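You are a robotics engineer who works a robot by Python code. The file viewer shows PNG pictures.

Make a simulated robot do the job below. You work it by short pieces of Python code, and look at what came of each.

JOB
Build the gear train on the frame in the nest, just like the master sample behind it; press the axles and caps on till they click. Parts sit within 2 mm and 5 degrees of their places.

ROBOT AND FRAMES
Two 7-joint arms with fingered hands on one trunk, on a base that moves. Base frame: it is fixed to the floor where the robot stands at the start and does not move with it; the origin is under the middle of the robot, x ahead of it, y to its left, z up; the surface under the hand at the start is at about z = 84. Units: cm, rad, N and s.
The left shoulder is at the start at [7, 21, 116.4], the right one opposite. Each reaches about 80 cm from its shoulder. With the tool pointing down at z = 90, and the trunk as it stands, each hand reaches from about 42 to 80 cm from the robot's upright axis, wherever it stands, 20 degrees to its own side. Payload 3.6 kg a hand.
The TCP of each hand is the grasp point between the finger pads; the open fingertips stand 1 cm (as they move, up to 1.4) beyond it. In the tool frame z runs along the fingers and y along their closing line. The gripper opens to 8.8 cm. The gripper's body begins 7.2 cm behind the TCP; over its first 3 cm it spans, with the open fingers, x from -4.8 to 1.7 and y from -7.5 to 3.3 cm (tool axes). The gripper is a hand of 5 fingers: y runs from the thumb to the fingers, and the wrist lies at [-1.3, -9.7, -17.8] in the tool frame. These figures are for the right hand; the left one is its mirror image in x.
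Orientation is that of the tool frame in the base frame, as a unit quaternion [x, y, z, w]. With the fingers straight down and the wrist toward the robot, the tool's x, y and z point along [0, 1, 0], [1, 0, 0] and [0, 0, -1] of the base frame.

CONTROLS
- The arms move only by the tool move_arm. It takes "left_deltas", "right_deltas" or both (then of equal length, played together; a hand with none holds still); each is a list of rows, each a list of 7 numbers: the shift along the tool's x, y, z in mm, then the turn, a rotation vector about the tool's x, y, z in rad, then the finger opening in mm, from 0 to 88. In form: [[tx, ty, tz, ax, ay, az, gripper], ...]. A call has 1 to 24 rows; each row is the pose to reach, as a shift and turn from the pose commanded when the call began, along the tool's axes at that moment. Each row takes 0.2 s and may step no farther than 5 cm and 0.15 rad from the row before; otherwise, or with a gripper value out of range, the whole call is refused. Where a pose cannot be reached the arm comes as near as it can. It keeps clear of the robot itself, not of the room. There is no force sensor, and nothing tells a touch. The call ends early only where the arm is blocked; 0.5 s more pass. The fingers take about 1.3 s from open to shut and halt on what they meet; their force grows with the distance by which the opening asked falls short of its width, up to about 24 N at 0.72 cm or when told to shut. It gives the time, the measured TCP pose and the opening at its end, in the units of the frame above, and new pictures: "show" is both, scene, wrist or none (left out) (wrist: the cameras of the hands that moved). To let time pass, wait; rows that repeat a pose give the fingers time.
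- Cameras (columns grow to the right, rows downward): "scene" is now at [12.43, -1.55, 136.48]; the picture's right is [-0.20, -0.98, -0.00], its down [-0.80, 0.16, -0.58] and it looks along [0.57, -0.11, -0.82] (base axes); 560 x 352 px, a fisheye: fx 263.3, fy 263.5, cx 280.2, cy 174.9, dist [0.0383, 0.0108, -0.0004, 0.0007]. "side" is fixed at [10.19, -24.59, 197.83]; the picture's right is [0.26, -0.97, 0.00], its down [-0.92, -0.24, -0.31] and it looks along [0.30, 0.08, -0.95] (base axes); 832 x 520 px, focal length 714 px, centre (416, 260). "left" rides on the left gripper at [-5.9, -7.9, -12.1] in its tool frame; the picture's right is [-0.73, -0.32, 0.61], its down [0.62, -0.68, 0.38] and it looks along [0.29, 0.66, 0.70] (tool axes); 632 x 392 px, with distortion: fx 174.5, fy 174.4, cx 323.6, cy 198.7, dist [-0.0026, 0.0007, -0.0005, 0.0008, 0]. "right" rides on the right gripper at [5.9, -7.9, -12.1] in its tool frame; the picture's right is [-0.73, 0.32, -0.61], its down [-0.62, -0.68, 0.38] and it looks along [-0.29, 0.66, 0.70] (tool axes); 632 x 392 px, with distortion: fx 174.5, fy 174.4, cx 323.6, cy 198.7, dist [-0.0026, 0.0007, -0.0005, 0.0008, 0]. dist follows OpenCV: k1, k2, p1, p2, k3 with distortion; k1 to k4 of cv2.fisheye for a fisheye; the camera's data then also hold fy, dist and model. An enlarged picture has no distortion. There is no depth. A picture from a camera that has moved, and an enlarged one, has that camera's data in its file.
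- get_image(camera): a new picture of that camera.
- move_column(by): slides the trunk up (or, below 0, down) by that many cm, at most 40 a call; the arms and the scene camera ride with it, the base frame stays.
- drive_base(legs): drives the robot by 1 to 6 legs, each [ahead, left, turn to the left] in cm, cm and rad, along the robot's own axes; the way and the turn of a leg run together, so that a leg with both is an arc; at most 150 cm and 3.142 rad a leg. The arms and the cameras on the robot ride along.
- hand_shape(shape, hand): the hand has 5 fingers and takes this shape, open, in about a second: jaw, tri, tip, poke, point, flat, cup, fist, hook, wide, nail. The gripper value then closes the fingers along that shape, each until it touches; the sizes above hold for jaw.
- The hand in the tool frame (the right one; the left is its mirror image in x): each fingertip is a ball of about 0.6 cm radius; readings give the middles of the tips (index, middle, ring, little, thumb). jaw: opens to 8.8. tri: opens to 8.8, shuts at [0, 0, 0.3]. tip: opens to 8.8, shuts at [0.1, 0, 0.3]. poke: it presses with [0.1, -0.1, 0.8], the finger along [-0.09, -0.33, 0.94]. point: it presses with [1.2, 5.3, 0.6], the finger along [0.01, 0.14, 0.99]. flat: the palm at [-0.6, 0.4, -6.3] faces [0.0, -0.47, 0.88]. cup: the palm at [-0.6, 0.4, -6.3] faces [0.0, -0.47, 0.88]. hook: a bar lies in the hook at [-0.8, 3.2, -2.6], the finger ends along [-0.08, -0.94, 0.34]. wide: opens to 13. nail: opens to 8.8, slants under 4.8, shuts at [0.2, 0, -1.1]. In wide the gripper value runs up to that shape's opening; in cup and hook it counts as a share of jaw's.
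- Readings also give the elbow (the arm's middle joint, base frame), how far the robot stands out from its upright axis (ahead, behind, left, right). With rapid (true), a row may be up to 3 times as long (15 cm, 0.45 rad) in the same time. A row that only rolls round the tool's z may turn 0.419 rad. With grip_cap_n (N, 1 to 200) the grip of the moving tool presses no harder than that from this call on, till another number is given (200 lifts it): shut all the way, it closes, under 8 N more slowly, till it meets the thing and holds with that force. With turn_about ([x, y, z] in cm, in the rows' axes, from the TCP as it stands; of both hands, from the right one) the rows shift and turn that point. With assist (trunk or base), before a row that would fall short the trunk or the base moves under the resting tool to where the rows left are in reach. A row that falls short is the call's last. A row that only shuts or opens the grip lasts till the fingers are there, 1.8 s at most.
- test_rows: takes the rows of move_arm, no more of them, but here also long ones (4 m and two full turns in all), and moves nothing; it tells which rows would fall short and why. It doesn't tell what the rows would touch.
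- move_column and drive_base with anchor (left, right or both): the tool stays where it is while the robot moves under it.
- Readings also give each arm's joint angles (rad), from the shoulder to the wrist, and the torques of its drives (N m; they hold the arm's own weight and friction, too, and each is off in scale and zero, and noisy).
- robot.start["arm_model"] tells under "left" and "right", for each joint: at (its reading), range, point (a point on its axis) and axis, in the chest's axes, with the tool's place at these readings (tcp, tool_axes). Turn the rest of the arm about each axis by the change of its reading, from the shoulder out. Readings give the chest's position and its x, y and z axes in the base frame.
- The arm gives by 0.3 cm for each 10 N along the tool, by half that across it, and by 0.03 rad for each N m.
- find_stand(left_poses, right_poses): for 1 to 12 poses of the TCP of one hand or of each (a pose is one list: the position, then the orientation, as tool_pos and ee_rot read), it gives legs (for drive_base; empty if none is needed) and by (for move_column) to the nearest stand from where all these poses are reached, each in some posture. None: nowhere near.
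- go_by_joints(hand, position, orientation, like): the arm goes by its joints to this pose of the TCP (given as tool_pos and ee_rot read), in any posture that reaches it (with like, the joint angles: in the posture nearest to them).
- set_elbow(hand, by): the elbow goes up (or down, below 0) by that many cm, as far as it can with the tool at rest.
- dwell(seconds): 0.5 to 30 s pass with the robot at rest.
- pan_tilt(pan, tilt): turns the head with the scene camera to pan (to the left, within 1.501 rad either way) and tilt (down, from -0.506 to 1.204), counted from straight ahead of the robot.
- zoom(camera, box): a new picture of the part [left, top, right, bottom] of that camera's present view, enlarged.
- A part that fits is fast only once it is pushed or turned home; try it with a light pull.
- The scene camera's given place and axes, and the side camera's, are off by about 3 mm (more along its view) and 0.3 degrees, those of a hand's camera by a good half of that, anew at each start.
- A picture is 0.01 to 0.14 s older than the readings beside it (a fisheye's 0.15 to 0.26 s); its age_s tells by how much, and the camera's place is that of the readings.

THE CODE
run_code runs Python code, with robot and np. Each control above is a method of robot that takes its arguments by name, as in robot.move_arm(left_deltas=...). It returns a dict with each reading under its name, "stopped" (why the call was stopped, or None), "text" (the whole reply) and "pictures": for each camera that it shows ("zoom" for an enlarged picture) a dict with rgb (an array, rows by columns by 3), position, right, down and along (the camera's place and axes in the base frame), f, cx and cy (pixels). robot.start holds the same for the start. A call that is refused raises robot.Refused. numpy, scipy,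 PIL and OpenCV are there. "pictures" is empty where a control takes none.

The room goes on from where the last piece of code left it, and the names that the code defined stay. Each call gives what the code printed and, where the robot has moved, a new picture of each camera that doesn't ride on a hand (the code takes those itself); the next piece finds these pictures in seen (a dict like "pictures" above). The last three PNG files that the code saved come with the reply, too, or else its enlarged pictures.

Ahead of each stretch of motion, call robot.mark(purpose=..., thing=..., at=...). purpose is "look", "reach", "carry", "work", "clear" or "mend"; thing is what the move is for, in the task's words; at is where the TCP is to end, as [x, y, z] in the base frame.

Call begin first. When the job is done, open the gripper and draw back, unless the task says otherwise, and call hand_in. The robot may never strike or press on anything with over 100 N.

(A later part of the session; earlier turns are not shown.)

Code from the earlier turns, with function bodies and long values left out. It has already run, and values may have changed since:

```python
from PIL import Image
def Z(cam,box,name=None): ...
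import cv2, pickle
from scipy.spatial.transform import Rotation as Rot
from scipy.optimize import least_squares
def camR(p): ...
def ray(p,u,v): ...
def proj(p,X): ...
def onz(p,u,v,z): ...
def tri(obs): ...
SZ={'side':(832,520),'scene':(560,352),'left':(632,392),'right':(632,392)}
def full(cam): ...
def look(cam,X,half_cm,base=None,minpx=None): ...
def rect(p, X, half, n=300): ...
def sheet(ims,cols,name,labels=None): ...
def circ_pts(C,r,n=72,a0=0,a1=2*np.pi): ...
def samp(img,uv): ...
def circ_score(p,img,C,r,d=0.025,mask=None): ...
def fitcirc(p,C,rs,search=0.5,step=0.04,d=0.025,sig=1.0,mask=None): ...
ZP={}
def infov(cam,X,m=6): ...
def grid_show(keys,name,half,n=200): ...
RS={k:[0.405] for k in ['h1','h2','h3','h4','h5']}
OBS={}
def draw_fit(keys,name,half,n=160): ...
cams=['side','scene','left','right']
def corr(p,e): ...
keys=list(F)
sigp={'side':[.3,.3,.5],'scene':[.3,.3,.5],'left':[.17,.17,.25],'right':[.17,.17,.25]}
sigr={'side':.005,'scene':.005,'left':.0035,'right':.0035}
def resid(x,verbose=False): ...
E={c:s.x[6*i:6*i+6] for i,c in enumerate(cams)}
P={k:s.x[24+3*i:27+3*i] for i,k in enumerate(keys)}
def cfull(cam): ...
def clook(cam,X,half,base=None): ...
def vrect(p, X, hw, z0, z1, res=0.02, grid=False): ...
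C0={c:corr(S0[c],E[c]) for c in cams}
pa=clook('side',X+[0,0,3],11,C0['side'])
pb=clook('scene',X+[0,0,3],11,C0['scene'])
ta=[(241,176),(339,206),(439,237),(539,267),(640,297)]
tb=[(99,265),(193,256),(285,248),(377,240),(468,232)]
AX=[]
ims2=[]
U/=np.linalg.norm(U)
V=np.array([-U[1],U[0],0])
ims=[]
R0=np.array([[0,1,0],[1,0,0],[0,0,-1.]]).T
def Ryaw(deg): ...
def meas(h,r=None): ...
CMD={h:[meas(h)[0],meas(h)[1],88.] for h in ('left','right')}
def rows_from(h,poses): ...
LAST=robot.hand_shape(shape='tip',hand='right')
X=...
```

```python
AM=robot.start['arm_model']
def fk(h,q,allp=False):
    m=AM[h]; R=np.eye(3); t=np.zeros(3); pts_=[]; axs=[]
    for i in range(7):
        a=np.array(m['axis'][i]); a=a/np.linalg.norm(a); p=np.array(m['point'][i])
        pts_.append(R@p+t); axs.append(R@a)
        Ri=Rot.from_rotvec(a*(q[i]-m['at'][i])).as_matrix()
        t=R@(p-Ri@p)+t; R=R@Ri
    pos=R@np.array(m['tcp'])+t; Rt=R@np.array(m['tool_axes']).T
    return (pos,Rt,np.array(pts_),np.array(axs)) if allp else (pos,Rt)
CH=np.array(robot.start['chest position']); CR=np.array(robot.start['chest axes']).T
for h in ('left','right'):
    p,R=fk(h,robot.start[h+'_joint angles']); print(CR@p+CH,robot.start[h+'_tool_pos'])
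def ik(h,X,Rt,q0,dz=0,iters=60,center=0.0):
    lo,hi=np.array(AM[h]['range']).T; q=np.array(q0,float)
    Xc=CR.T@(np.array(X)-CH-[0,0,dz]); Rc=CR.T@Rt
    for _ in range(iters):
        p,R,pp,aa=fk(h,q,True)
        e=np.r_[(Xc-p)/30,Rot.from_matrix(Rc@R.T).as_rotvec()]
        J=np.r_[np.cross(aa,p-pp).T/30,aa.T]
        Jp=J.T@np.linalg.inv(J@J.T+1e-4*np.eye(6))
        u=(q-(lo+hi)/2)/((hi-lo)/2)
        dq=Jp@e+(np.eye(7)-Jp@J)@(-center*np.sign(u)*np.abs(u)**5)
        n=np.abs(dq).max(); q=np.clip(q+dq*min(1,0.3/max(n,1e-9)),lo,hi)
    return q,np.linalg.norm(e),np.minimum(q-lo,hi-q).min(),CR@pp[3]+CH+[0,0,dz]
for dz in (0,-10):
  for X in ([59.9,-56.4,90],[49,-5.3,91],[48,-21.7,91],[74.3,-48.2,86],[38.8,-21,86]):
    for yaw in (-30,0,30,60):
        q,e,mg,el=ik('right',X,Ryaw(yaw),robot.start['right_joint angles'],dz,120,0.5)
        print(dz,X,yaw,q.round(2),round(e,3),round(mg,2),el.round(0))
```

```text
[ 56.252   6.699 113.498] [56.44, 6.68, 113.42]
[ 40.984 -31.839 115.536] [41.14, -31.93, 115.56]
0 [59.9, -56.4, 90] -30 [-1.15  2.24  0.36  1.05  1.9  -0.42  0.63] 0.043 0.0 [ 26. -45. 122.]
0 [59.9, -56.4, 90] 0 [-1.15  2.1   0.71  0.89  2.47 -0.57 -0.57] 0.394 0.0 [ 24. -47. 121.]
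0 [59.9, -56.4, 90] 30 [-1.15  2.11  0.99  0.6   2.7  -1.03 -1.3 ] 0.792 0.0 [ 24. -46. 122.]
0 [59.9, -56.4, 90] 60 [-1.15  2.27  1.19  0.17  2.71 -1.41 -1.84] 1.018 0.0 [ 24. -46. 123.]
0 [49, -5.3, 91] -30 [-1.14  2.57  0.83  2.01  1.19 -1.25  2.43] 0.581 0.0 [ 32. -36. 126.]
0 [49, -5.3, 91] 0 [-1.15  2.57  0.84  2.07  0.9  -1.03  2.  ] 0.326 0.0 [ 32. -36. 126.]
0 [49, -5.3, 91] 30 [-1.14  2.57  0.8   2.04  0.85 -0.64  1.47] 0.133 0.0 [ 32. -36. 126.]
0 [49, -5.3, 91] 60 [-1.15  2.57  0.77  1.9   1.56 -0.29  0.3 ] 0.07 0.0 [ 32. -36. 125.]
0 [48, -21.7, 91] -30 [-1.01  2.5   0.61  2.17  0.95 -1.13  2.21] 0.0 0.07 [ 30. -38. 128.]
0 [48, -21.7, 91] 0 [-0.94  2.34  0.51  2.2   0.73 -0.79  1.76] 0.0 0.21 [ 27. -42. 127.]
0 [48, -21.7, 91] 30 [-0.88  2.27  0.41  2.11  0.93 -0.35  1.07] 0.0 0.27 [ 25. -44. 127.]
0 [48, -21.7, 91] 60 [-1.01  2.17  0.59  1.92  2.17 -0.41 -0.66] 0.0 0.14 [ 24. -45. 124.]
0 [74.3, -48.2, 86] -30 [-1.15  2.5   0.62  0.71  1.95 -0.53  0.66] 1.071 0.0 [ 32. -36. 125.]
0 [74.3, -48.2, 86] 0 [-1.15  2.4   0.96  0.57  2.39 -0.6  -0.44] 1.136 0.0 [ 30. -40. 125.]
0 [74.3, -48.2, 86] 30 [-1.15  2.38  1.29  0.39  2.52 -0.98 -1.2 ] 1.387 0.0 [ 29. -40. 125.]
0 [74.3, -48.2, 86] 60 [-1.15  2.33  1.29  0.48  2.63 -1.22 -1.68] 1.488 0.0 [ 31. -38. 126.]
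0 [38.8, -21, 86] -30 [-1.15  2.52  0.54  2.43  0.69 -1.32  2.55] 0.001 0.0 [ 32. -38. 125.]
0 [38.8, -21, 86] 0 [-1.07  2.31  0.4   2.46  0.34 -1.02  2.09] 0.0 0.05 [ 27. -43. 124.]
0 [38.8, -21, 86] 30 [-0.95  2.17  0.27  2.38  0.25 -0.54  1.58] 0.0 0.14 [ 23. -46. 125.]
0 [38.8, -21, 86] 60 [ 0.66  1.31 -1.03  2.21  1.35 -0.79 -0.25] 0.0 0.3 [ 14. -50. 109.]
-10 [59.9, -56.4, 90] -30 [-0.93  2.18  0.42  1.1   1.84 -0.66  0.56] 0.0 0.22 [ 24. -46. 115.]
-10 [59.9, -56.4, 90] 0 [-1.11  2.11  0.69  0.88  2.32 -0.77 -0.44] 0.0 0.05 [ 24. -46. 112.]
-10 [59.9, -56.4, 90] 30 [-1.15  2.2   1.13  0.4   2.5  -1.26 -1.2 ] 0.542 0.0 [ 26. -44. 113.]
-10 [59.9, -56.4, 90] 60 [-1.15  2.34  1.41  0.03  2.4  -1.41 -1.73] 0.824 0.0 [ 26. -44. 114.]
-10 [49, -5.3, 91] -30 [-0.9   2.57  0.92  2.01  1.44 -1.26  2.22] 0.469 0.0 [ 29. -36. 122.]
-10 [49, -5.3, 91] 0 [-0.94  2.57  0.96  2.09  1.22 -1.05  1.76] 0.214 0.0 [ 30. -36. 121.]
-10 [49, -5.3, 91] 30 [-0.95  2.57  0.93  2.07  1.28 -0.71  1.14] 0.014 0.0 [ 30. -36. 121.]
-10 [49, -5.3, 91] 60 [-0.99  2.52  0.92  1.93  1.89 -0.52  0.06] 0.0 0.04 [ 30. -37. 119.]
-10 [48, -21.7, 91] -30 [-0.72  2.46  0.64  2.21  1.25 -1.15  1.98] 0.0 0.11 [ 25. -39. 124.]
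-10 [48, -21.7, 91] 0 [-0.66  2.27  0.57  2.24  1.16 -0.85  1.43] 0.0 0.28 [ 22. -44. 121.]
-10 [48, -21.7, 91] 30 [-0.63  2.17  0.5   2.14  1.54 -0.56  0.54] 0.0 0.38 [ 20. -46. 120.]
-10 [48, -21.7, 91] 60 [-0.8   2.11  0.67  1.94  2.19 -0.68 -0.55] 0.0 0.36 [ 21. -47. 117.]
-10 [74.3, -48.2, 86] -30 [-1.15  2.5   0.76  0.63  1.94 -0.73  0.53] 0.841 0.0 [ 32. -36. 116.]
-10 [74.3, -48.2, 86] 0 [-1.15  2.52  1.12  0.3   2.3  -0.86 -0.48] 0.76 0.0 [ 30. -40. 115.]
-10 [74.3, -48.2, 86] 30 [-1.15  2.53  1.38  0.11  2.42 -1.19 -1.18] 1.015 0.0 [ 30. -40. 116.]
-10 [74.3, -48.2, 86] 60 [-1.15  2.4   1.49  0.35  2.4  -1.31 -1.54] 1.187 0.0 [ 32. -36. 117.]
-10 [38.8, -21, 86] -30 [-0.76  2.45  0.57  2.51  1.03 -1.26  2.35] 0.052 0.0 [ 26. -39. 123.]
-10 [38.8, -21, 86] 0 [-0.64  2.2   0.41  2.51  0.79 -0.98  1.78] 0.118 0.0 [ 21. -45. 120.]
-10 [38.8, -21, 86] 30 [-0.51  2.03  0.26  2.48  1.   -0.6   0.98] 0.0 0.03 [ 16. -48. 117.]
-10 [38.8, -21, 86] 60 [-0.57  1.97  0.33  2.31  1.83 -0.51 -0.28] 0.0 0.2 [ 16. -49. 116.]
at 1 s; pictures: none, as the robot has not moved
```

```python
qg=[1.3,0.7,-1.3,1.5,1.3,-1.0,0.5]
for dz in (0,):
  for X in ([59.9,-56.4,90],[59.9,-56.4,100],[49,-5.3,91],[49,-5.3,100],[48,-21.7,91],[74.3,-48.2,86],[38.8,-21,86],[58.6,-64.6,87],[65.4,-59.6,85.5]):
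    for yaw in (-45,-20,0,20,45):
        q,e,mg,el=ik('right',X,Ryaw(yaw),qg,dz,150,0.3)
        print(dz,X,yaw,q.round(2),round(e,3),round(mg,2),el.round(0))
for X in ([46.2,37.8,86],[49,-5.3,88],[48,-21.7,92],[48,-21.7,100],[48.5,-13.5,93],[66.7,18,87],[41.8,13.3,87]):
    for yaw in (-45,-20,0,20):
        q,e,mg,el=ik('left',X,Ryaw(yaw),qg,0,150,0.3)
        print('L',X,yaw,q.round(2),round(e,3),round(mg,2),el.round(0))
```

```text
0 [59.9, -56.4, 90] -45 [ 1.26  1.08 -1.36  1.06  0.96 -1.01  0.94] 0.0 0.41 [ 23. -47. 112.]
0 [59.9, -56.4, 90] -20 [ 1.13  1.11 -1.14  1.    1.23 -0.86  0.27] 0.0 0.55 [ 22. -47. 111.]
0 [59.9, -56.4, 90] 0 [ 1.09  1.05 -0.98  0.81  1.51 -0.92 -0.38] 0.0 0.49 [ 23. -46. 110.]
0 [59.9, -56.4, 90] 20 [ 1.27  0.81 -0.76  0.23  1.53 -1.17 -1.13] 0.001 0.2 [ 29. -42. 112.]
0 [59.9, -56.4, 90] 45 [ 1.4   0.73 -0.75  0.03  1.48 -1.41 -1.6 ] 0.134 0.0 [ 29. -43. 112.]
0 [59.9, -56.4, 100] -45 [ 1.6   1.12 -1.57  1.11  1.09 -1.16  0.88] 0.0 0.26 [ 23. -47. 117.]
0 [59.9, -56.4, 100] -20 [ 1.48  1.16 -1.37  1.06  1.31 -1.03  0.27] 0.0 0.38 [ 22. -48. 116.]
0 [59.9, -56.4, 100] 0 [ 1.44  1.12 -1.27  0.88  1.59 -1.05 -0.3 ] 0.0 0.36 [ 23. -47. 115.]
0 [59.9, -56.4, 100] 20 [ 1.5   0.95 -1.21  0.47  1.78 -1.24 -0.91] 0.0 0.17 [ 27. -44. 116.]
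0 [59.9, -56.4, 100] 45 [ 1.61  0.75 -0.94  0.03  1.54 -1.41 -1.51] 0.166 0.0 [ 29. -43. 116.]
0 [49, -5.3, 91] -45 [ 2.    0.08 -2.3   1.82  1.41 -1.32  2.49] 0.0 0.1 [ 36. -21. 127.]
0 [49, -5.3, 91] -20 [ 1.9   0.29 -2.18  1.97  1.06 -1.29  2.17] 0.0 0.12 [ 36. -28. 124.]
0 [49, -5.3, 91] 0 [ 1.74  0.5  -2.01  2.04  0.85 -1.24  1.77] 0.0 0.17 [ 35. -33. 120.]
0 [49, -5.3, 91] 20 [ 1.52  0.66 -1.77  2.05  0.81 -1.12  1.27] 0.0 0.29 [ 33. -38. 115.]
0 [49, -5.3, 91] 45 [ 1.34  0.74 -1.54  1.98  1.03 -0.96  0.57] 0.0 0.46 [ 31. -40. 111.]
0 [49, -5.3, 100] -45 [ 2.26  0.09 -2.28  1.85  1.64 -1.3   2.34] 0.0 0.12 [ 32. -22. 134.]
0 [49, -5.3, 100] -20 [ 2.16  0.3  -2.16  2.01  1.32 -1.25  2.05] 0.0 0.16 [ 33. -28. 132.]
0 [49, -5.3, 100] 0 [ 2.02  0.5  -2.02  2.08  1.14 -1.2   1.7 ] 0.0 0.21 [ 33. -33. 128.]
0 [49, -5.3, 100] 20 [ 1.84  0.65 -1.82  2.09  1.1  -1.11  1.24] 0.0 0.3 [ 32. -38. 123.]
0 [49, -5.3, 100] 45 [ 1.64  0.75 -1.61  2.01  1.29 -0.99  0.58] 0.0 0.42 [ 31. -40. 118.]
0 [48, -21.7, 91] -45 [ 1.95  0.69 -2.29  2.11  1.04 -1.41  2.29] 0.0 0.0 [ 31. -39. 124.]
0 [48, -21.7, 91] -20 [ 1.68  0.97 -1.97  2.2   0.77 -1.35  1.76] 0.0 0.06 [ 27. -45. 117.]
0 [48, -21.7, 91] 0 [ 1.4   1.12 -1.64  2.2   0.75 -1.18  1.27] 0.0 0.23 [ 23. -47. 113.]
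0 [48, -21.7, 91] 20 [ 1.19  1.18 -1.39  2.15  0.92 -0.99  0.76] 0.0 0.36 [ 20. -48. 111.]
0 [48, -21.7, 91] 45 [ 1.09  1.19 -1.26  2.02  1.34 -0.88  0.03] 0.0 0.49 [ 20. -49. 111.]
0 [74.3, -48.2, 86] -45 [ 1.35  0.57 -1.74  0.48  1.21 -0.84  0.97] 0.184 0.45 [ 35. -31. 109.]
0 [74.3, -48.2, 86] -20 [ 1.28  0.56 -1.52  0.33  1.51 -0.72  0.17] 0.248 0.3 [ 35. -31. 108.]
0 [74.3, -48.2, 86] 0 [ 1.23  0.59 -1.21  0.35  1.56 -0.82 -0.4 ] 0.286 0.32 [ 35. -32. 109.]
0 [74.3, -48.2, 86] 20 [ 1.31  0.46 -0.97  0.03  1.61 -1.04 -1.05] 0.35 0.0 [ 33. -36. 109.]
0 [74.3, -48.2, 86] 45 [ 1.32  0.54 -0.98  0.14  1.68 -1.32 -1.39] 0.469 0.09 [ 32. -38. 109.]
0 [38.8, -21, 86] -45 [ 1.84  0.68 -2.39  2.38  0.86 -1.41  2.63] 0.136 0.0 [ 32. -39. 121.]
0 [38.8, -21, 86] -20 [ 1.43  1.05 -1.97  2.46  0.49 -1.41  1.94] 0.122 0.0 [ 24. -46. 113.]
0 [38.8, -21, 86] 0 [ 1.01  1.22 -1.53  2.46  0.43 -1.28  1.42] 0.0 0.05 [ 18. -49. 109.]
0 [38.8, -21, 86] 20 [ 0.76  1.31 -1.23  2.42  0.58 -0.99  0.95] 0.0 0.1 [ 15. -50. 109.]
0 [38.8, -21, 86] 45 [ 0.68  1.34 -1.09  2.3   1.02 -0.77  0.23] 0.0 0.21 [ 14. -50. 110.]
0 [58.6, -64.6, 87] -45 [ 1.14  0.96 -1.08  0.6   1.03 -0.85  0.51] 0.0 0.56 [ 26. -45. 109.]
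0 [58.6, -64.6, 87] -20 [ 1.18  0.83 -0.68  0.23  1.2  -0.84 -0.45] 0.001 0.2 [ 28. -42. 110.]
0 [58.6, -64.6, 87] 0 [ 1.11  0.87 -0.52  0.33  1.29 -1.06 -0.85] 0.131 0.3 [ 30. -42. 112.]
0 [58.6, -64.6, 87] 20 [ 1.09  0.91 -0.52  0.41  1.4  -1.31 -1.16] 0.262 0.1 [ 29. -43. 112.]
0 [58.6, -64.6, 87] 45 [ 1.38  0.81 -0.62  0.03  1.34 -1.41 -1.73] 0.306 0.0 [ 27. -44. 111.]
0 [65.4, -59.6, 85.5] -45 [ 1.29  0.6  -1.47  0.09  1.37 -0.74  0.39] 0.098 0.05 [ 31. -40. 109.]
0 [65.4, -59.6, 85.5] -20 [ 1.27  0.62 -1.11  0.04  1.51 -0.76 -0.4 ] 0.13 0.0 [ 30. -40. 109.]
0 [65.4, -59.6, 85.5] 0 [ 1.28  0.65 -0.83  0.04  1.47 -0.94 -0.89] 0.212 0.0 [ 29. -41. 109.]
0 [65.4, -59.6, 85.5] 20 [ 1.23  0.72 -0.71  0.18  1.47 -1.17 -1.18] 0.325 0.14 [ 28. -42. 108.]
0 [65.4, -59.6, 85.5] 45 [ 1.2   0.82 -0.77  0.39  1.56 -1.41 -1.44] 0.396 0.0 [ 31. -39. 113.]
L [46.2, 37.8, 86] -45 [ 0.51  1.4  -0.79  1.73  1.79 -0.8  -0.71] 0.0 0.62 [ 12.  51. 111.]
L [46.2, 37.8, 86] -20 [ 0.63  1.48 -0.98  1.91  1.29 -0.62  0.14] 0.0 0.6 [ 11.  51. 113.]
L [46.2, 37.8, 86] 0 [ 0.65  1.47 -1.02  2.02  0.86 -0.76  0.82] 0.0 0.5 [ 12.  51. 113.]
L [46.2, 37.8, 86] 20 [ 0.8   1.42 -1.17  2.08  0.65 -1.04  1.28] 0.0 0.38 [ 13.  51. 112.]
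L [49, -5.3, 88] -45 [ 1.32  0.41 -1.61  1.8   0.88 -0.98  0.77] 0.0 0.43 [ 35.  31. 109.]
L [49, -5.3, 88] -20 [ 1.51  0.29 -1.85  1.83  0.77 -1.14  1.45] 0.0 0.27 [ 37.  27. 114.]
L [49, -5.3, 88] 0 [ 1.68  0.13 -2.03  1.78  0.91 -1.24  1.9 ] 0.0 0.17 [ 38.  22. 119.]
L [49, -5.3, 88] 20 [ 1.8  -0.05 -2.15  1.67  1.15 -1.3   2.21] 0.0 0.11 [ 37.  17. 122.]
L [48, -21.7, 92] -45 [ 1.46 -0.11 -1.66  1.38  1.   -1.01  0.87] 0.0 0.29 [ 37.  15. 113.]
L [48, -21.7, 92] -20 [ 1.59 -0.23 -1.81  1.34  0.99 -1.17  1.43] 0.0 0.17 [ 36.  11. 116.]
L [48, -21.7, 92] 0 [ 1.68 -0.37 -1.92  1.22  1.13 -1.3   1.74] 0.0 0.03 [ 35.   7. 118.]
L [48, -21.7, 92] 20 [ 1.72 -0.4  -2.    1.04  1.32 -1.41  1.97] 0.23 0.0 [ 34.   7. 119.]
L [48, -21.7, 100] -45 [ 1.7  -0.11 -1.67  1.4   1.24 -1.02  0.87] 0.0 0.29 [ 37.  15. 120.]
L [48, -21.7, 100] -20 [ 1.84 -0.23 -1.81  1.37  1.25 -1.15  1.4 ] 0.0 0.17 [ 35.  11. 124.]
L [48, -21.7, 100] 0 [ 1.93 -0.37 -1.91  1.25  1.38 -1.27  1.69] 0.0 0.03 [ 33.   7. 125.]
L [48, -21.7, 100] 20 [ 1.97 -0.4  -1.99  1.07  1.56 -1.41  1.9 ] 0.215 0.0 [ 33.   7. 126.]
L [48.5, -13.5, 93] -45 [ 1.52  0.16 -1.68  1.65  1.02 -1.    0.89] 0.0 0.42 [ 38.  23. 114.]
L [48.5, -13.5, 93] -20 [ 1.69  0.02 -1.87  1.65  0.99 -1.13  1.5 ] 0.0 0.28 [ 38.  19. 119.]
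L [48.5, -13.5, 93] 0 [ 1.82 -0.13 -2.    1.58  1.15 -1.23  1.86] 0.0 0.18 [ 36.  14. 123.]
L [48.5, -13.5, 93] 20 [ 1.89 -0.28 -2.08  1.43  1.38 -1.32  2.11] 0.0 0.09 [ 35.  10. 124.]
L [66.7, 18, 87] -45 [ 1.19  0.55 -1.22  1.01  1.51 -0.93 -0.48] 0.0 0.48 [ 33.  35. 107.]
L [66.7, 18, 87] -20 [ 1.21  0.61 -1.32  1.22  1.1  -0.88  0.31] 0.0 0.53 [ 32.  36. 108.]
L [66.7, 18, 87] 0 [ 1.28  0.59 -1.47  1.29  0.87 -0.98  0.87] 0.0 0.43 [ 33.  36. 109.]
L [66.7, 18, 87] 20 [ 1.4   0.51 -1.67  1.26  0.84 -1.13  1.33] 0.0 0.29 [ 35.  33. 111.]
L [41.8, 13.3, 87] -45 [ 1.    1.07 -1.35  2.25  0.9  -0.92  0.48] 0.0 0.26 [ 22.  47. 108.]
L [41.8, 13.3, 87] -20 [ 1.18  1.01 -1.6   2.34  0.58 -1.15  1.17] 0.0 0.17 [ 24.  45. 109.]
L [41.8, 13.3, 87] 0 [ 1.48  0.86 -1.94  2.35  0.55 -1.36  1.72] 0.0 0.06 [ 29.  42. 113.]
L [41.8, 13.3, 87] 20 [ 1.78  0.59 -2.25  2.31  0.75 -1.41  2.28] 0.014 0.0 [ 34.  36. 120.]
at 1 s; pictures: none, as the robot has not moved
```

```python
CH0=CH.copy()
CH=CH0+[3,-10.5,0]
for h,lst in (('right',[([59.9,-56.4,90],(-20,0,15)),([49,-5.3,91],(30,45)),([48,-21.7,91],(30,45)),([74.3,-48.2,86],(-30,-15,0)),([38.8,-21,86],(30,45,60)),([58.6,-64.6,87],(-30,0)),([65.4,-59.6,85.5],(-30,0)),([47,-52.3,86],(0,20)),([41.1,-35.5,85.5],(20,45))]),
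              ('left',[([46.2,37.8,86],(-20,0)),([49,-5.3,88],(-30,-45)),([48,-21.7,92],(-30,-45)),([48.5,-13.5,93],(0,-15,-30)),([66.7,18,87],(0,-20)),([41.8,13.3,87],(-30,-45)),([42.8,18.9,86],(-20,-45))])):
    for X,ys in lst:
        for yaw in ys:
            q,e,mg,el=ik(h,X,Ryaw(yaw),qg,0,150,0.3)
            print(h,X,yaw,q.round(2),round(e,3),round(mg,2),el.round(0))
CH=CH0.copy()
pr,Rr=meas('right')
p=clook('scene',pr+[0,0,5],10); Image.fromarray(p['rgb']).save('a.png')
p=clook('right',pr+[0,0,1],7); Image.fromarray(p['rgb']).save('b.png')
```

```text
right [59.9, -56.4, 90] -20 [ 1.14  1.24 -1.28  1.54  0.98 -0.95  0.81] 0.0 0.46 [ 22. -60. 112.]
right [59.9, -56.4, 90] 0 [ 1.03  1.24 -1.13  1.45  1.27 -0.84  0.23] 0.0 0.57 [ 21. -60. 111.]
right [59.9, -56.4, 90] 15 [ 0.99  1.21 -1.04  1.34  1.53 -0.87 -0.24] 0.0 0.55 [ 22. -59. 110.]
right [49, -5.3, 91] 30 [ 1.58  0.35 -1.83  1.97  0.83 -1.1   1.33] 0.0 0.31 [ 40. -40. 116.]
right [49, -5.3, 91] 45 [ 1.45  0.43 -1.69  1.94  0.91 -1.01  0.91] 0.0 0.4 [ 39. -42. 113.]
right [48, -21.7, 91] 30 [ 1.34  0.95 -1.59  2.24  0.83 -1.06  0.93] 0.0 0.28 [ 30. -55. 112.]
right [48, -21.7, 91] 45 [ 1.25  0.98 -1.46  2.18  1.03 -0.95  0.51] 0.0 0.34 [ 29. -55. 110.]
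right [74.3, -48.2, 86] -30 [ 1.25  0.56 -1.28  0.71  0.84 -0.95  0.83] 0.0 0.46 [ 36. -45. 108.]
right [74.3, -48.2, 86] -15 [ 1.21  0.59 -1.17  0.71  0.97 -0.86  0.45] 0.0 0.55 [ 36. -46. 108.]
right [74.3, -48.2, 86] 0 [ 1.19  0.57 -1.05  0.61  1.16 -0.83 -0.03] 0.0 0.57 [ 36. -46. 108.]
right [38.8, -21, 86] 30 [ 1.06  0.99 -1.6   2.48  0.47 -1.18  1.12] 0.0 0.03 [ 27. -56. 107.]
right [38.8, -21, 86] 45 [ 0.95  1.05 -1.44  2.43  0.65 -1.01  0.71] 0.0 0.08 [ 25. -57. 106.]
right [38.8, -21, 86] 60 [ 0.91  1.07 -1.35  2.37  0.92 -0.91  0.29] 0.0 0.15 [ 24. -57. 106.]
right [58.6, -64.6, 87] -30 [ 0.99  1.25 -1.17  1.34  0.98 -0.88  0.79] 0.0 0.54 [ 21. -60. 111.]
right [58.6, -64.6, 87] 0 [ 0.84  1.22 -0.91  1.17  1.47 -0.8  -0.16] 0.0 0.61 [ 21. -60. 109.]
right [65.4, -59.6, 85.5] -30 [ 1.11  0.99 -1.25  1.11  0.92 -0.91  0.81] 0.0 0.51 [ 28. -56. 109.]
right [65.4, -59.6, 85.5] 0 [ 1.01  0.97 -1.01  0.95  1.35 -0.82 -0.12] 0.0 0.6 [ 27. -56. 107.]
right [47, -52.3, 86] 0 [ 0.55  1.6  -0.99  2.    0.93 -0.61  0.75] 0.0 0.51 [ 12. -62. 116.]
right [47, -52.3, 86] 20 [ 0.57  1.6  -1.    1.88  1.49 -0.51 -0.06] 0.0 0.63 [ 12. -62. 116.]
right [41.1, -35.5, 85.5] 20 [ 0.55  1.44 -1.06  2.4   0.62 -0.84  0.87] 0.0 0.12 [ 15. -62. 112.]
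right [41.1, -35.5, 85.5] 45 [ 0.56  1.46 -1.01  2.27  1.16 -0.65  0.07] 0.0 0.25 [ 14. -62. 112.]
left [46.2, 37.8, 86] -20 [ 0.7   1.64 -1.16  1.7   1.91 -0.51 -0.53] 0.0 0.82 [ 11.  41. 117.]
left [46.2, 37.8, 86] 0 [ 0.52  1.68 -1.02  1.84  1.26 -0.45  0.41] 0.0 0.68 [ 11.  41. 118.]
left [49, -5.3, 88] -30 [ 1.33  0.73 -1.67  2.12  0.72 -1.08  1.07] 0.0 0.33 [ 34.  29. 110.]
left [49, -5.3, 88] -45 [ 1.23  0.77 -1.53  2.07  0.89 -0.97  0.64] 0.0 0.44 [ 33.  30. 108.]
left [48, -21.7, 92] -30 [ 1.65  0.15 -1.86  1.85  0.9  -1.1   1.42] 0.0 0.31 [ 41.  12. 118.]
left [48, -21.7, 92] -45 [ 1.53  0.24 -1.73  1.84  0.93 -1.02  1.03] 0.0 0.39 [ 40.  15. 115.]
left [48.5, -13.5, 93] 0 [ 1.91  0.17 -2.08  2.01  1.03 -1.23  2.01] 0.0 0.19 [ 39.  13. 125.]
left [48.5, -13.5, 93] -15 [ 1.79  0.31 -1.97  2.04  0.91 -1.18  1.7 ] 0.0 0.24 [ 40.  17. 122.]
left [48.5, -13.5, 93] -30 [ 1.64  0.43 -1.83  2.05  0.88 -1.1   1.32] 0.0 0.32 [ 39.  21. 118.]
left [66.7, 18, 87] 0 [ 1.19  0.86 -1.36  1.42  0.94 -0.93  0.7 ] 0.0 0.49 [ 31.  32. 109.]
left [66.7, 18, 87] -20 [ 1.13  0.86 -1.24  1.32  1.24 -0.85  0.1 ] 0.0 0.56 [ 30.  32. 108.]
left [41.8, 13.3, 87] -30 [ 0.63  1.43 -1.05  2.37  0.84 -0.79  0.59] 0.0 0.15 [ 15.  40. 112.]
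left [41.8, 13.3, 87] -45 [ 0.64  1.43 -1.03  2.28  1.17 -0.71  0.1 ] 0.0 0.23 [ 15.  41. 112.]
left [42.8, 18.9, 86] -20 [ 0.53  1.54 -1.    2.29  0.8  -0.69  0.7 ] 0.0 0.23 [ 13.  41. 114.]
left [42.8, 18.9, 86] -45 [ 0.56  1.52 -0.98  2.14  1.44 -0.6  -0.22] 0.0 0.37 [ 13.  41. 114.]
at 1 s; pictures: a.png, b.png
```

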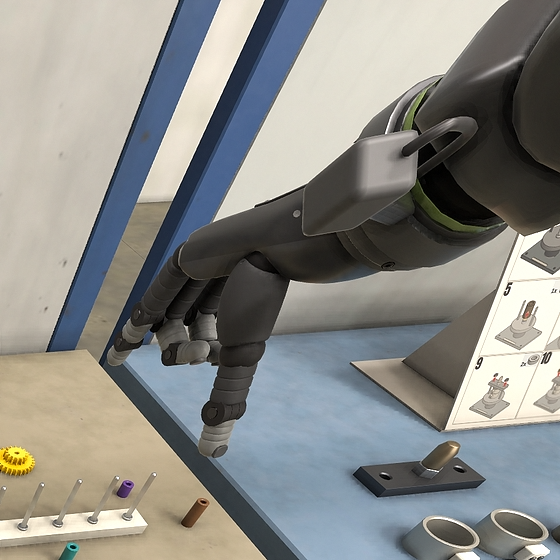

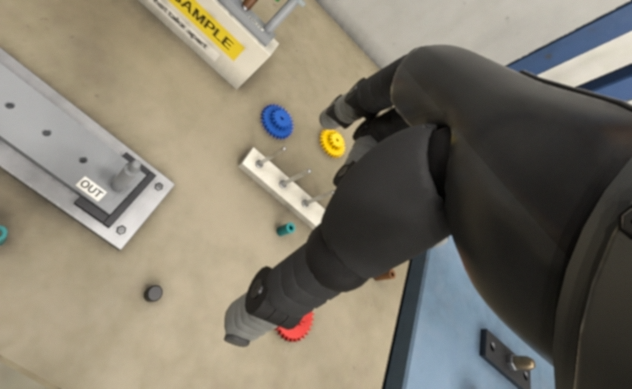

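```python
robot.mark(purpose='reach',thing='axle',at=[44.1,-42.4,115.6])
LAST=robot.drive_base(legs=[[3,-10.5,0]])
print(LAST['text'])
```

```text
clock: 2.6
left_tool_pos: [59.54, -3.99, 113.48]
left_ee_rot: [0.707, 0.707, 0.0, -0.003]
left_opening: 8.75
left_shape: jaw
left_fingertips: [[-0.47, 4.93, 0.19], [0.87, 4.98, 0.33], [2.26, 4.98, 0.02], [3.61, 4.83, -1.64], [-0.02, -4.99, 0.1]]
left_joint angles: [1.986, 0.515, -1.642, 1.684, 1.347, -1.414, 1.194]
left_joint torques: [13.85, 0.43, 5.0, -1.97, -0.42, -0.05, 0.11]
left_elbow: [35.66, 23.07, 127.65]
right_tool_pos: [44.36, -42.58, 115.48]
right_ee_rot: [0.707, 0.707, 0.0, -0.002]
right_opening: 8.84
right_shape: tip
right_fingertips: [[0.05, 4.96, 0.16], [-0.81, -0.33, -4.01], [-2.07, -0.63, -4.63], [-2.97, -0.63, -5.14], [-0.04, -4.93, 0.16]]
right_joint angles: [0.19, 1.929, 0.257, 2.213, 1.705, -1.204, 0.745]
right_joint torques: [5.62, 8.67, 5.12, -2.97, -0.17, 0.38, 0.1]
right_elbow: [10.42, -60.29, 128.35]
trunk travel left (down, up): [-70.0, 24.0]
robot x, y, heading: [2.64, -10.6, 0.002]
stands out: [62.9, 26.7, 39.6, 57.5]
chest position: [3.35, -10.7, 116.42]
chest axes: [[1.0, -0.0001, -0.0028], [0.0001, 1.0, 0.0026], [0.0028, -0.0026, 1.0]]
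head pan, tilt: [-0.197, 0.951]
at 3 s; pictures: scene, side
```

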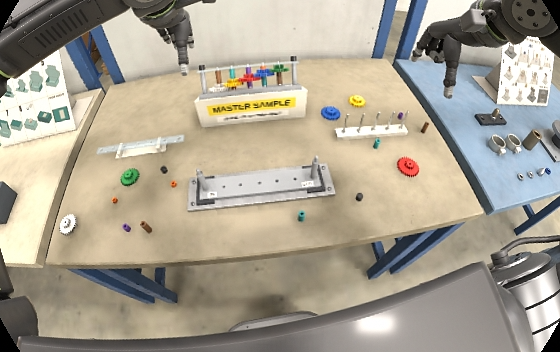

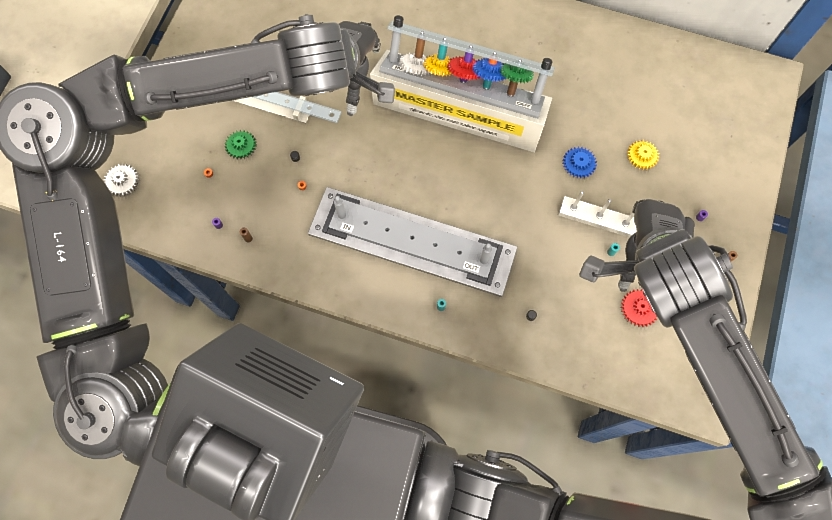

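```python
GR=[]  # groups: dict(cam, obs={key:(picparams,uv)})
def strip(p): return {k:v for k,v in p.items() if k!='rgb'}
for c in cams:
    GR.append(dict(cam=c,obs={k:(strip(ZP[k,cc]),OBS[k,cc]) for (k,cc) in OBS if cc==c}))
STATIC=set(keys)
SC0={k:[] for k in keys}
def observe(cam,ks=None,search=0.3,show=None,thr=4.0,add=True):
    b=full(cam); cb=corr(b,E[cam]); W,H=SZ[cam]; g=dict(cam=cam,obs={}); ims=[];lab=[];out={}
    for k in (ks or sorted(STATIC)):
        X=P[k]; c=camR(cb)@(X-cb['position'])
        if c[2]<=1: continue
        u,v=proj(cb,X)
        if not(8<u<W-8 and 8<v<H-8): continue
        dist=np.linalg.norm(c)
        if cam in('left','right') and dist>60: continue
        raw=look(cam,X,max(2.0,dist/30),cb); p=corr(raw,E[cam])
        C,sc=fitcirc(p,X,RS[k],search=search,step=0.04,d=0.03)
        ok=sc>thr and np.linalg.norm(C-X)<search*1.2
        out[k]=(C-X,sc,ok)
        if ok: g['obs'][k]=(strip(raw),proj(p,C))
        if show:
            half=max(RS[k])*1.5; n=130; im=rect(p,C,half,n)
            for t in np.linspace(0,6.283,12,endpoint=False):
                r=max(RS[k]); cv2.circle(im,(int((n/2-0.5+r/half*n/2*np.cos(t))*16),int((n/2-0.5+r/half*n/2*np.sin(t))*16)),16,(255,0,255),-1,cv2.LINE_AA,4)
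            ims.append(im); lab.append('%s %.1f%s'%(k,sc,'' if ok else ' X'))
    if show and ims: sheet(ims,10,show,lab)
    if add and len(g['obs'])>=2: GR.append(g)
    return out,g
def ba(verbose=True):
    global E,P
    from scipy.sparse import lil_matrix
    nG=len(GR); nk=len(keys)
    pre=[]
    for g in GR:
        ks=list(g['obs']); p0=g['obs'][ks[0]][0]
        xy=np.array([[(g['obs'][k][1][0]-g['obs'][k][0]['cx'])/g['obs'][k][0]['f'],(g['obs'][k][1][1]-g['obs'][k][0]['cy'])/g['obs'][k][0]['f']] for k in ks])
        pre.append((cams.index(g['cam']),camR(p0),p0['position'],[keys.index(k) for k in ks],xy,np.array([0.03 if k.startswith('cap') else 0.012 for k in ks])))
    gs={'side':(1e-3,1e-5),'scene':(0.04,0.001),'left':(0.04,0.0012),'right':(0.04,0.0012)}
    def res(x,parts=False):
        Ee=x[:24].reshape(4,6); Pp=x[24:24+3*nk].reshape(nk,3); Gg=x[24+3*nk:].reshape(nG,6); r=[];pp=[]
        for i,c in enumerate(cams): r+= [Ee[i,:3]/sigp[c],Ee[i,3:]/sigr[c]]
        for j,(ci,R,pos,ki,xy,sg) in enumerate(pre):
            e=Ee[ci]+Gg[j]; R2=Rot.from_rotvec(e[3:]).as_matrix().T@R; c=(Pp[ki]-pos-R.T@e[:3])@R2.T
            d=np.c_[xy,np.ones(len(xy))]; d/=np.linalg.norm(d,axis=1)[:,None]
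            er=np.cross(c,d); pp.append(er); r.append((er/sg[:,None]).ravel())
            a,b=gs[cams[ci]]; r+=[Gg[j,:3]/a,Gg[j,3:]/b]
        Q=dict(zip(keys,Pp)); t=[]
        for a,b,d in (('h1','h2',3.8),('h2','h3',4.4),('h3','h4',4.0),('h4','h5',4.2)):
            t+=[(np.linalg.norm(Q[a]-Q[b])-d)/0.01,(Q[a][2]-Q[b][2])/0.003]
        for k,hh in dict(orA=.9,orB=.9,puA=1.8,puB=1.8,teA=2.7,teB=2.7,brA=3.6,brB=3.6,white=1.8,green=1.8,blue=1.8,yellow=1.8,red=1.8,capA=1.4,capB=1.4).items():
            t.append((Q[k][2]-hh-Q['orA'][2]+.9)/0.015)
        r.append(t)
        return pp if parts else np.concatenate(r)
    x0=np.r_[np.concatenate([E[c] for c in cams]),np.concatenate([P[k] for k in keys]),np.zeros(6*nG)]
    s=least_squares(res,x0,loss='soft_l1',x_scale='jac',max_nfev=30)
    old=P['h3'].copy()
    for i,c in enumerate(cams): E[c]=s.x[6*i:6*i+6]
    for i,k in enumerate(keys): P[k]=s.x[24+3*i:27+3*i]
    Gg=s.x[24+3*nk:].reshape(nG,6); pp=res(s.x,True)
    if verbose:
        cov=np.linalg.inv(s.jac.T@s.jac); sd=np.sqrt(np.diag(cov))
        print('h3',P['h3'],'shift',P['h3']-old,'sd',sd[30:33])
        for c in cams: print(c,E[c][:3],np.degrees(E[c][3:]))
        for j in range(max(0,nG-8),nG): print(j,GR[j]['cam'],len(pp[j]),Gg[j,:3],np.degrees(Gg[j,3:]),'max',np.linalg.norm(pp[j],axis=1).max().round(3))
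    return P['h3']-old
for c,n in (('scene','a.png'),('left','b.png'),('right','c.png')):
    o,g=observe(c,show=n); print(c,{k:(v[0][:2].round(2).tolist()) for k,v in o.items() if v[2]})
```

```text
scene {'blue': [-0.08, -0.23], 'brA': [0.11, -0.26], 'brB': [-0.12, -0.09], 'capA': [0.09, -0.29], 'capB': [-0.0, -0.22], 'green': [0.11, -0.26], 'h1': [0.07, -0.28], 'h2': [0.06, -0.28], 'h3': [0.05, -0.29], 'h4': [0.05, -0.28], 'h5': [0.03, -0.28], 'orA': [0.13, -0.24], 'orB': [0.09, -0.27], 'puA': [0.11, -0.24], 'puB': [-0.13, -0.13], 'red': [-0.03, -0.17], 'teA': [0.05, -0.26], 'teB': [-0.05, -0.19], 'white': [0.16, -0.2], 'yellow': [-0.13, -0.18]}
left {'blue': [-0.0, 0.02], 'capA': [-0.12, -0.18], 'green': [0.09, -0.07], 'h1': [0.07, -0.04], 'h2': [0.08, -0.03], 'h3': [0.08, -0.02], 'h4': [0.08, -0.01], 'h5': [0.07, 0.01], 'orA': [0.1, -0.05], 'orB': [0.08, -0.06], 'yellow': [-0.02, 0.06]}
right {'blue': [-0.1, -0.1], 'capB': [-0.16, -0.04], 'h1': [-0.1, -0.04], 'h2': [-0.11, -0.05], 'h3': [-0.11, -0.04], 'h4': [-0.11, -0.06], 'h5': [-0.12, -0.06], 'puB': [-0.12, -0.14], 'red': [-0.13, -0.12], 'teA': [-0.13, -0.05], 'teB': [-0.12, -0.11], 'yellow': [-0.1, -0.12]}
at 3 s; pictures: a.png, b.png, c.png
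```

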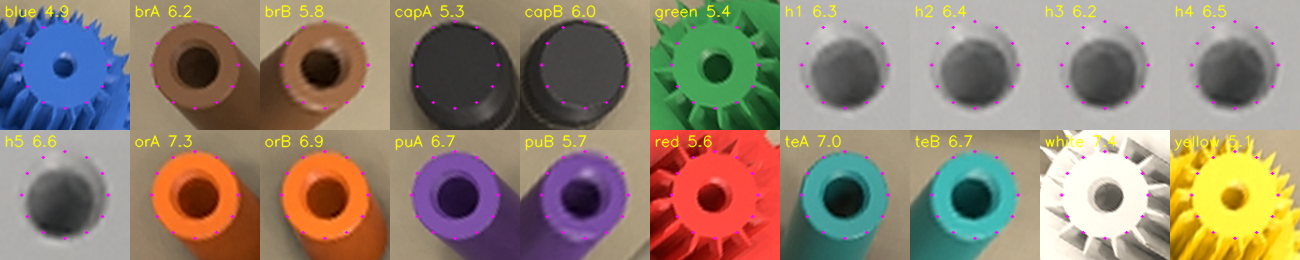

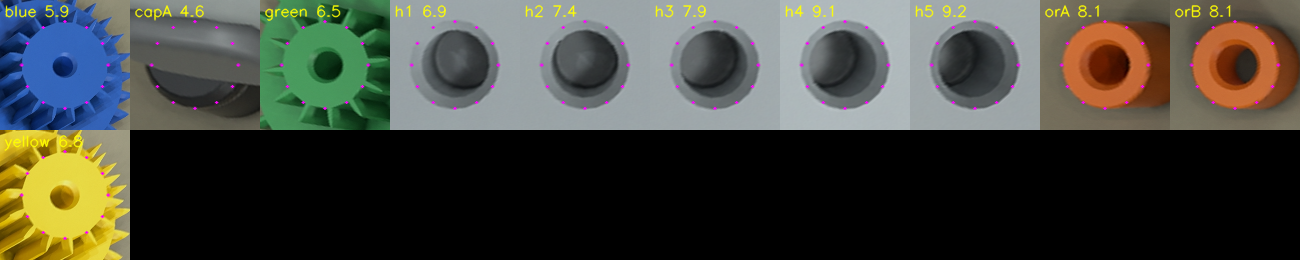

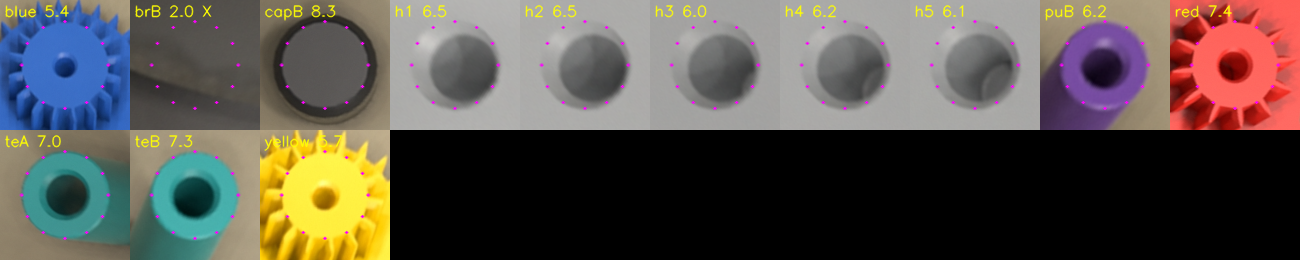

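```python
del GR[-2]['obs']['capA']
ba()
print(corr(full('scene'),np.zeros(6))['position'],full('scene')['along'],full('scene')['right'])
CH=np.array(LAST['chest position']); CR=np.array(LAST['chest axes']).T
Xg=np.array([59.9,-56.4,97.]); q1,e,mg,el=ik('right',Xg,Ryaw(10),qg,0,200,0.3); print(q1,e,mg,el)
q0=np.array(LAST['right_joint angles'])
for t in np.linspace(0,1,9):
    p,R,pp,aa=fk('right',q0+(q1-q0)*t,True); print((CR@p+CH).round(1),(CR@R)[:,2].round(2),(CR@pp[3]+CH).round(0))
```

```text
h3 [ 48.434 -13.561  86.277] shift [-0.031 -0.047 -0.055] sd [0.169 0.147 0.173]
side [-0.049 -0.045  0.224] [-0.146 -0.072 -0.13 ]
scene [-0.092  0.539  0.181] [-0.024 -0.104 -0.118]
left [-0.141 -0.144  0.063] [-0.062 -0.015  0.13 ]
right [ 0.02   0.157 -0.075] [-0.034 -0.098  0.041]
0 side 19 [-0. -0.  0.] [-0. -0. -0.] max 0.009
1 scene 20 [ 0.116 -0.051  0.059] [-0.032 -0.045  0.047] max 0.02
2 left 10 [ 0.028 -0.022  0.035] [ 0.015 -0.021  0.038] max 0.022
3 right 13 [ 0.026  0.034 -0.064] [-0.047 -0.004 -0.002] max 0.03
4 scene 20 [-0.221  0.084 -0.054] [ 0.031  0.038 -0.058] max 0.01
5 left 10 [-0.041  0.014 -0.032] [-0.022  0.019 -0.021] max 0.005
6 right 12 [-0.024 -0.022  0.054] [ 0.041 -0.006  0.007] max 0.024
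[ 15.49 -12.22 136.47] [ 0.567 -0.112 -0.816] [-0.196 -0.981 -0.002]
[ 1.272  1.277 -1.23   1.423  1.51  -0.966 -0.055] 7.339950489522245e-06 0.4477315795042076 [ 21.335 -60.191 113.884]
[ 44.1 -42.4 115.6] [-0.  0. -1.] [ 11. -60. 128.]
[ 45.8 -46.4 114.9] [ 0.03  0.07 -1.  ] [ 10. -61. 125.]
[ 47.5 -49.9 113.3] [ 0.05  0.12 -0.99] [ 10. -62. 123.]
[ 49.3 -52.6 110.9] [ 0.06  0.16 -0.99] [ 11. -62. 120.]
[ 51.2 -54.5 108. ] [ 0.06  0.18 -0.98] [ 12. -62. 118.]
[ 53.2 -55.6 104.8] [ 0.05  0.17 -0.98] [ 14. -62. 116.]
[ 55.4 -56.1 101.7] [ 0.03  0.15 -0.99] [ 16. -62. 115.]
[ 57.7 -56.2  99. ] [ 0.01  0.09 -1.  ] [ 19. -61. 114.]
[ 59.9 -56.4  97. ] [ 0. -0. -1.] [ 21. -60. 114.]
at 3 s; pictures: none, as the robot has not moved
```

```python
from scipy.spatial.transform import Slerp
def path(h,wps,v=4.0,acc=1.4,rad=3.0,vend=None):
    # wps: list of (pos,R,grip); smooth polyline with rounded corners and eased speed
    W=[(CMD[h][0],CMD[h][1],CMD[h][2])]+[(np.array(p,float),R,g) for p,R,g in wps]
    n=len(W); Pp=np.array([w[0] for w in W]); sl=Slerp(np.arange(n),Rot.from_matrix([w[1] for w in W])); G=np.array([w[2] for w in W],float)
    L=np.maximum(np.linalg.norm(np.diff(Pp,axis=0),axis=1),1e-6)
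    u=np.linspace(0,n-1,200*(n-1)+1); X=np.stack([np.interp(u,np.arange(n),Pp[:,k]) for k in range(3)],1)
    for i in range(1,n-1):
        r=min(rad,L[i-1]*0.45,L[i]*0.45); a=i-r/L[i-1]; b=i+r/L[i]
        A=Pp[i]+(Pp[i-1]-Pp[i])*r/L[i-1]; B=Pp[i]+(Pp[i+1]-Pp[i])*r/L[i]
        m=(u>=a)&(u<=b); t=np.where(u[m]<i,0.5*(u[m]-a)/(i-a),0.5+0.5*(u[m]-i)/(b-i))[:,None]
        X[m]=(1-t)**2*A+2*t*(1-t)*Pp[i]+t*t*B
    Rs=sl(u); ds=np.maximum(np.linalg.norm(np.diff(X,axis=0),axis=1),(Rs[:-1].inv()*Rs[1:]).magnitude()*32)+1e-9
    s=np.r_[0,np.cumsum(ds)]; S=s[-1]; sm=(s[1:]+s[:-1])/2
    vv=np.minimum(v,np.minimum(np.sqrt(2*acc*sm),np.sqrt(2*acc*(S-sm))))
    T=np.r_[0,np.cumsum(ds/np.maximum(vv,1e-3))]; N=max(1,int(np.ceil(T[-1])))
    uu=np.interp(np.arange(1,N+1)/N*T[-1],T,u); uu[-1]=n-1
    return [(np.array([np.interp(x,u,X[:,k]) for k in range(3)]),sl(x).as_matrix(),float(np.interp(x,np.arange(n),G))) for x in uu]
def play(left=None,right=None,**kw):
    global LAST
    ps={h:p for h,p in (('left',left),('right',right)) if p}
    N=max(len(p) for p in ps.values())
    ps={h:p+[p[-1]]*(N-len(p)) for h,p in ps.items()}
    for i in range(0,N,24):
        args={h+'_deltas':rows_from(h,p[i:i+24]) for h,p in ps.items()}
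        LAST=robot.move_arm(**args,**kw)
        for h,p in ps.items(): CMD[h]=list(p[i:i+24][-1])
        if LAST['stopped']:
            print('STOPPED',LAST['stopped']); print(LAST['text']); 
            for h in ps: CMD[h][0],CMD[h][1]=meas(h)
            return False
    for h in ps: rep(h)
    return True
def rep(h):
    p,R=meas(h); print(h,'t',LAST['clock'],'pos',p,'err',p-CMD[h][0],'rot err',Rot.from_matrix(R@CMD[h][1].T).as_rotvec().round(4),'open',LAST[h+'_opening'],'q',np.array(LAST[h+'_joint angles']).round(2),'chest z',LAST['chest position'][2])
def chk(h,ps):
    idx=sorted(set(np.linspace(0,len(ps)-1,min(24,len(ps))).round().astype(int)))
    t=robot.test_rows(**{h+'_deltas':rows_from(h,[ps[i] for i in idx])})['text'].split('\n')[0]
    if 'every row' not in t: print('TEST',t)
    return 'every row' in t
CMD['left'][0],CMD['left'][1]=meas('left')
AX=[x+[-0.03,-0.047,0] for x in AX]
robot.mark(purpose='reach',thing='axle',at=Xg.tolist())
LAST=robot.go_by_joints(hand='right',position=Xg.tolist(),orientation=Rot.from_matrix(Ryaw(10)).as_quat().tolist(),like=q1.tolist())
CMD['right']=[Xg.copy(),Ryaw(10),88.]
print(LAST['text']); rep('right')
o,g=observe('right',show='a.png'); print({k:(v[0][:2].round(2).tolist()) for k,v in o.items() if v[2]})
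Image.fromarray(full('right')['rgb']).resize((1264,784)).save('b.png')
```

```text
clock: 5.6
left_tool_pos: [59.36, -3.76, 113.46]
left_ee_rot: [0.707, 0.707, 0.0, -0.002]
left_opening: 8.75
left_shape: jaw
left_fingertips: [[-0.47, 4.93, 0.19], [0.87, 4.98, 0.33], [2.26, 4.98, 0.02], [3.61, 4.83, -1.64], [-0.02, -4.99, 0.1]]
left_joint angles: [1.976, 0.518, -1.634, 1.691, 1.337, -1.419, 1.197]
left_joint torques: [13.72, -0.61, 4.86, -2.01, -0.42, 0.09, 0.03]
left_elbow: [36.06, 23.54, 127.31]
right_tool_pos: [59.82, -56.52, 97.0]
right_ee_rot: [0.643, 0.766, -0.001, -0.002]
right_opening: 8.84
right_shape: tip
right_fingertips: [[0.05, 4.96, 0.16], [-0.81, -0.33, -4.01], [-2.07, -0.63, -4.63], [-2.97, -0.63, -5.14], [-0.04, -4.93, 0.16]]
right_joint angles: [1.192, 1.276, -1.131, 1.429, 1.491, -0.986, -0.058]
right_joint torques: [11.01, 4.19, 6.57, -0.34, 0.06, 0.48, 0.05]
right_elbow: [21.54, -59.69, 113.46]
trunk travel left (down, up): [-70.0, 24.0]
robot x, y, heading: [2.64, -10.59, 0.002]
stands out: [62.9, 26.7, 39.9, 56.4]
chest position: [3.31, -10.52, 116.67]
chest axes: [[1.0, 0.0001, -0.0029], [-0.0001, 1.0, 0.0012], [0.0029, -0.0012, 1.0]]
head pan, tilt: [-0.197, 0.951]
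right t 5.6 pos [ 59.82 -56.52  97.  ] err [-0.08 -0.12  0.  ] rot err [ 0.001  0.004 -0.   ] open 8.84 q [ 1.19  1.28 -1.13  1.43  1.49 -0.99 -0.06] chest z 116.67
{'blue': [-0.05, -0.11], 'brB': [-0.1, -0.11], 'puB': [-0.09, -0.11], 'red': [-0.08, -0.09], 'teB': [-0.08, -0.1], 'yellow': [-0.06, -0.12]}
at 6 s; pictures: scene, side, a.png, b.png
```

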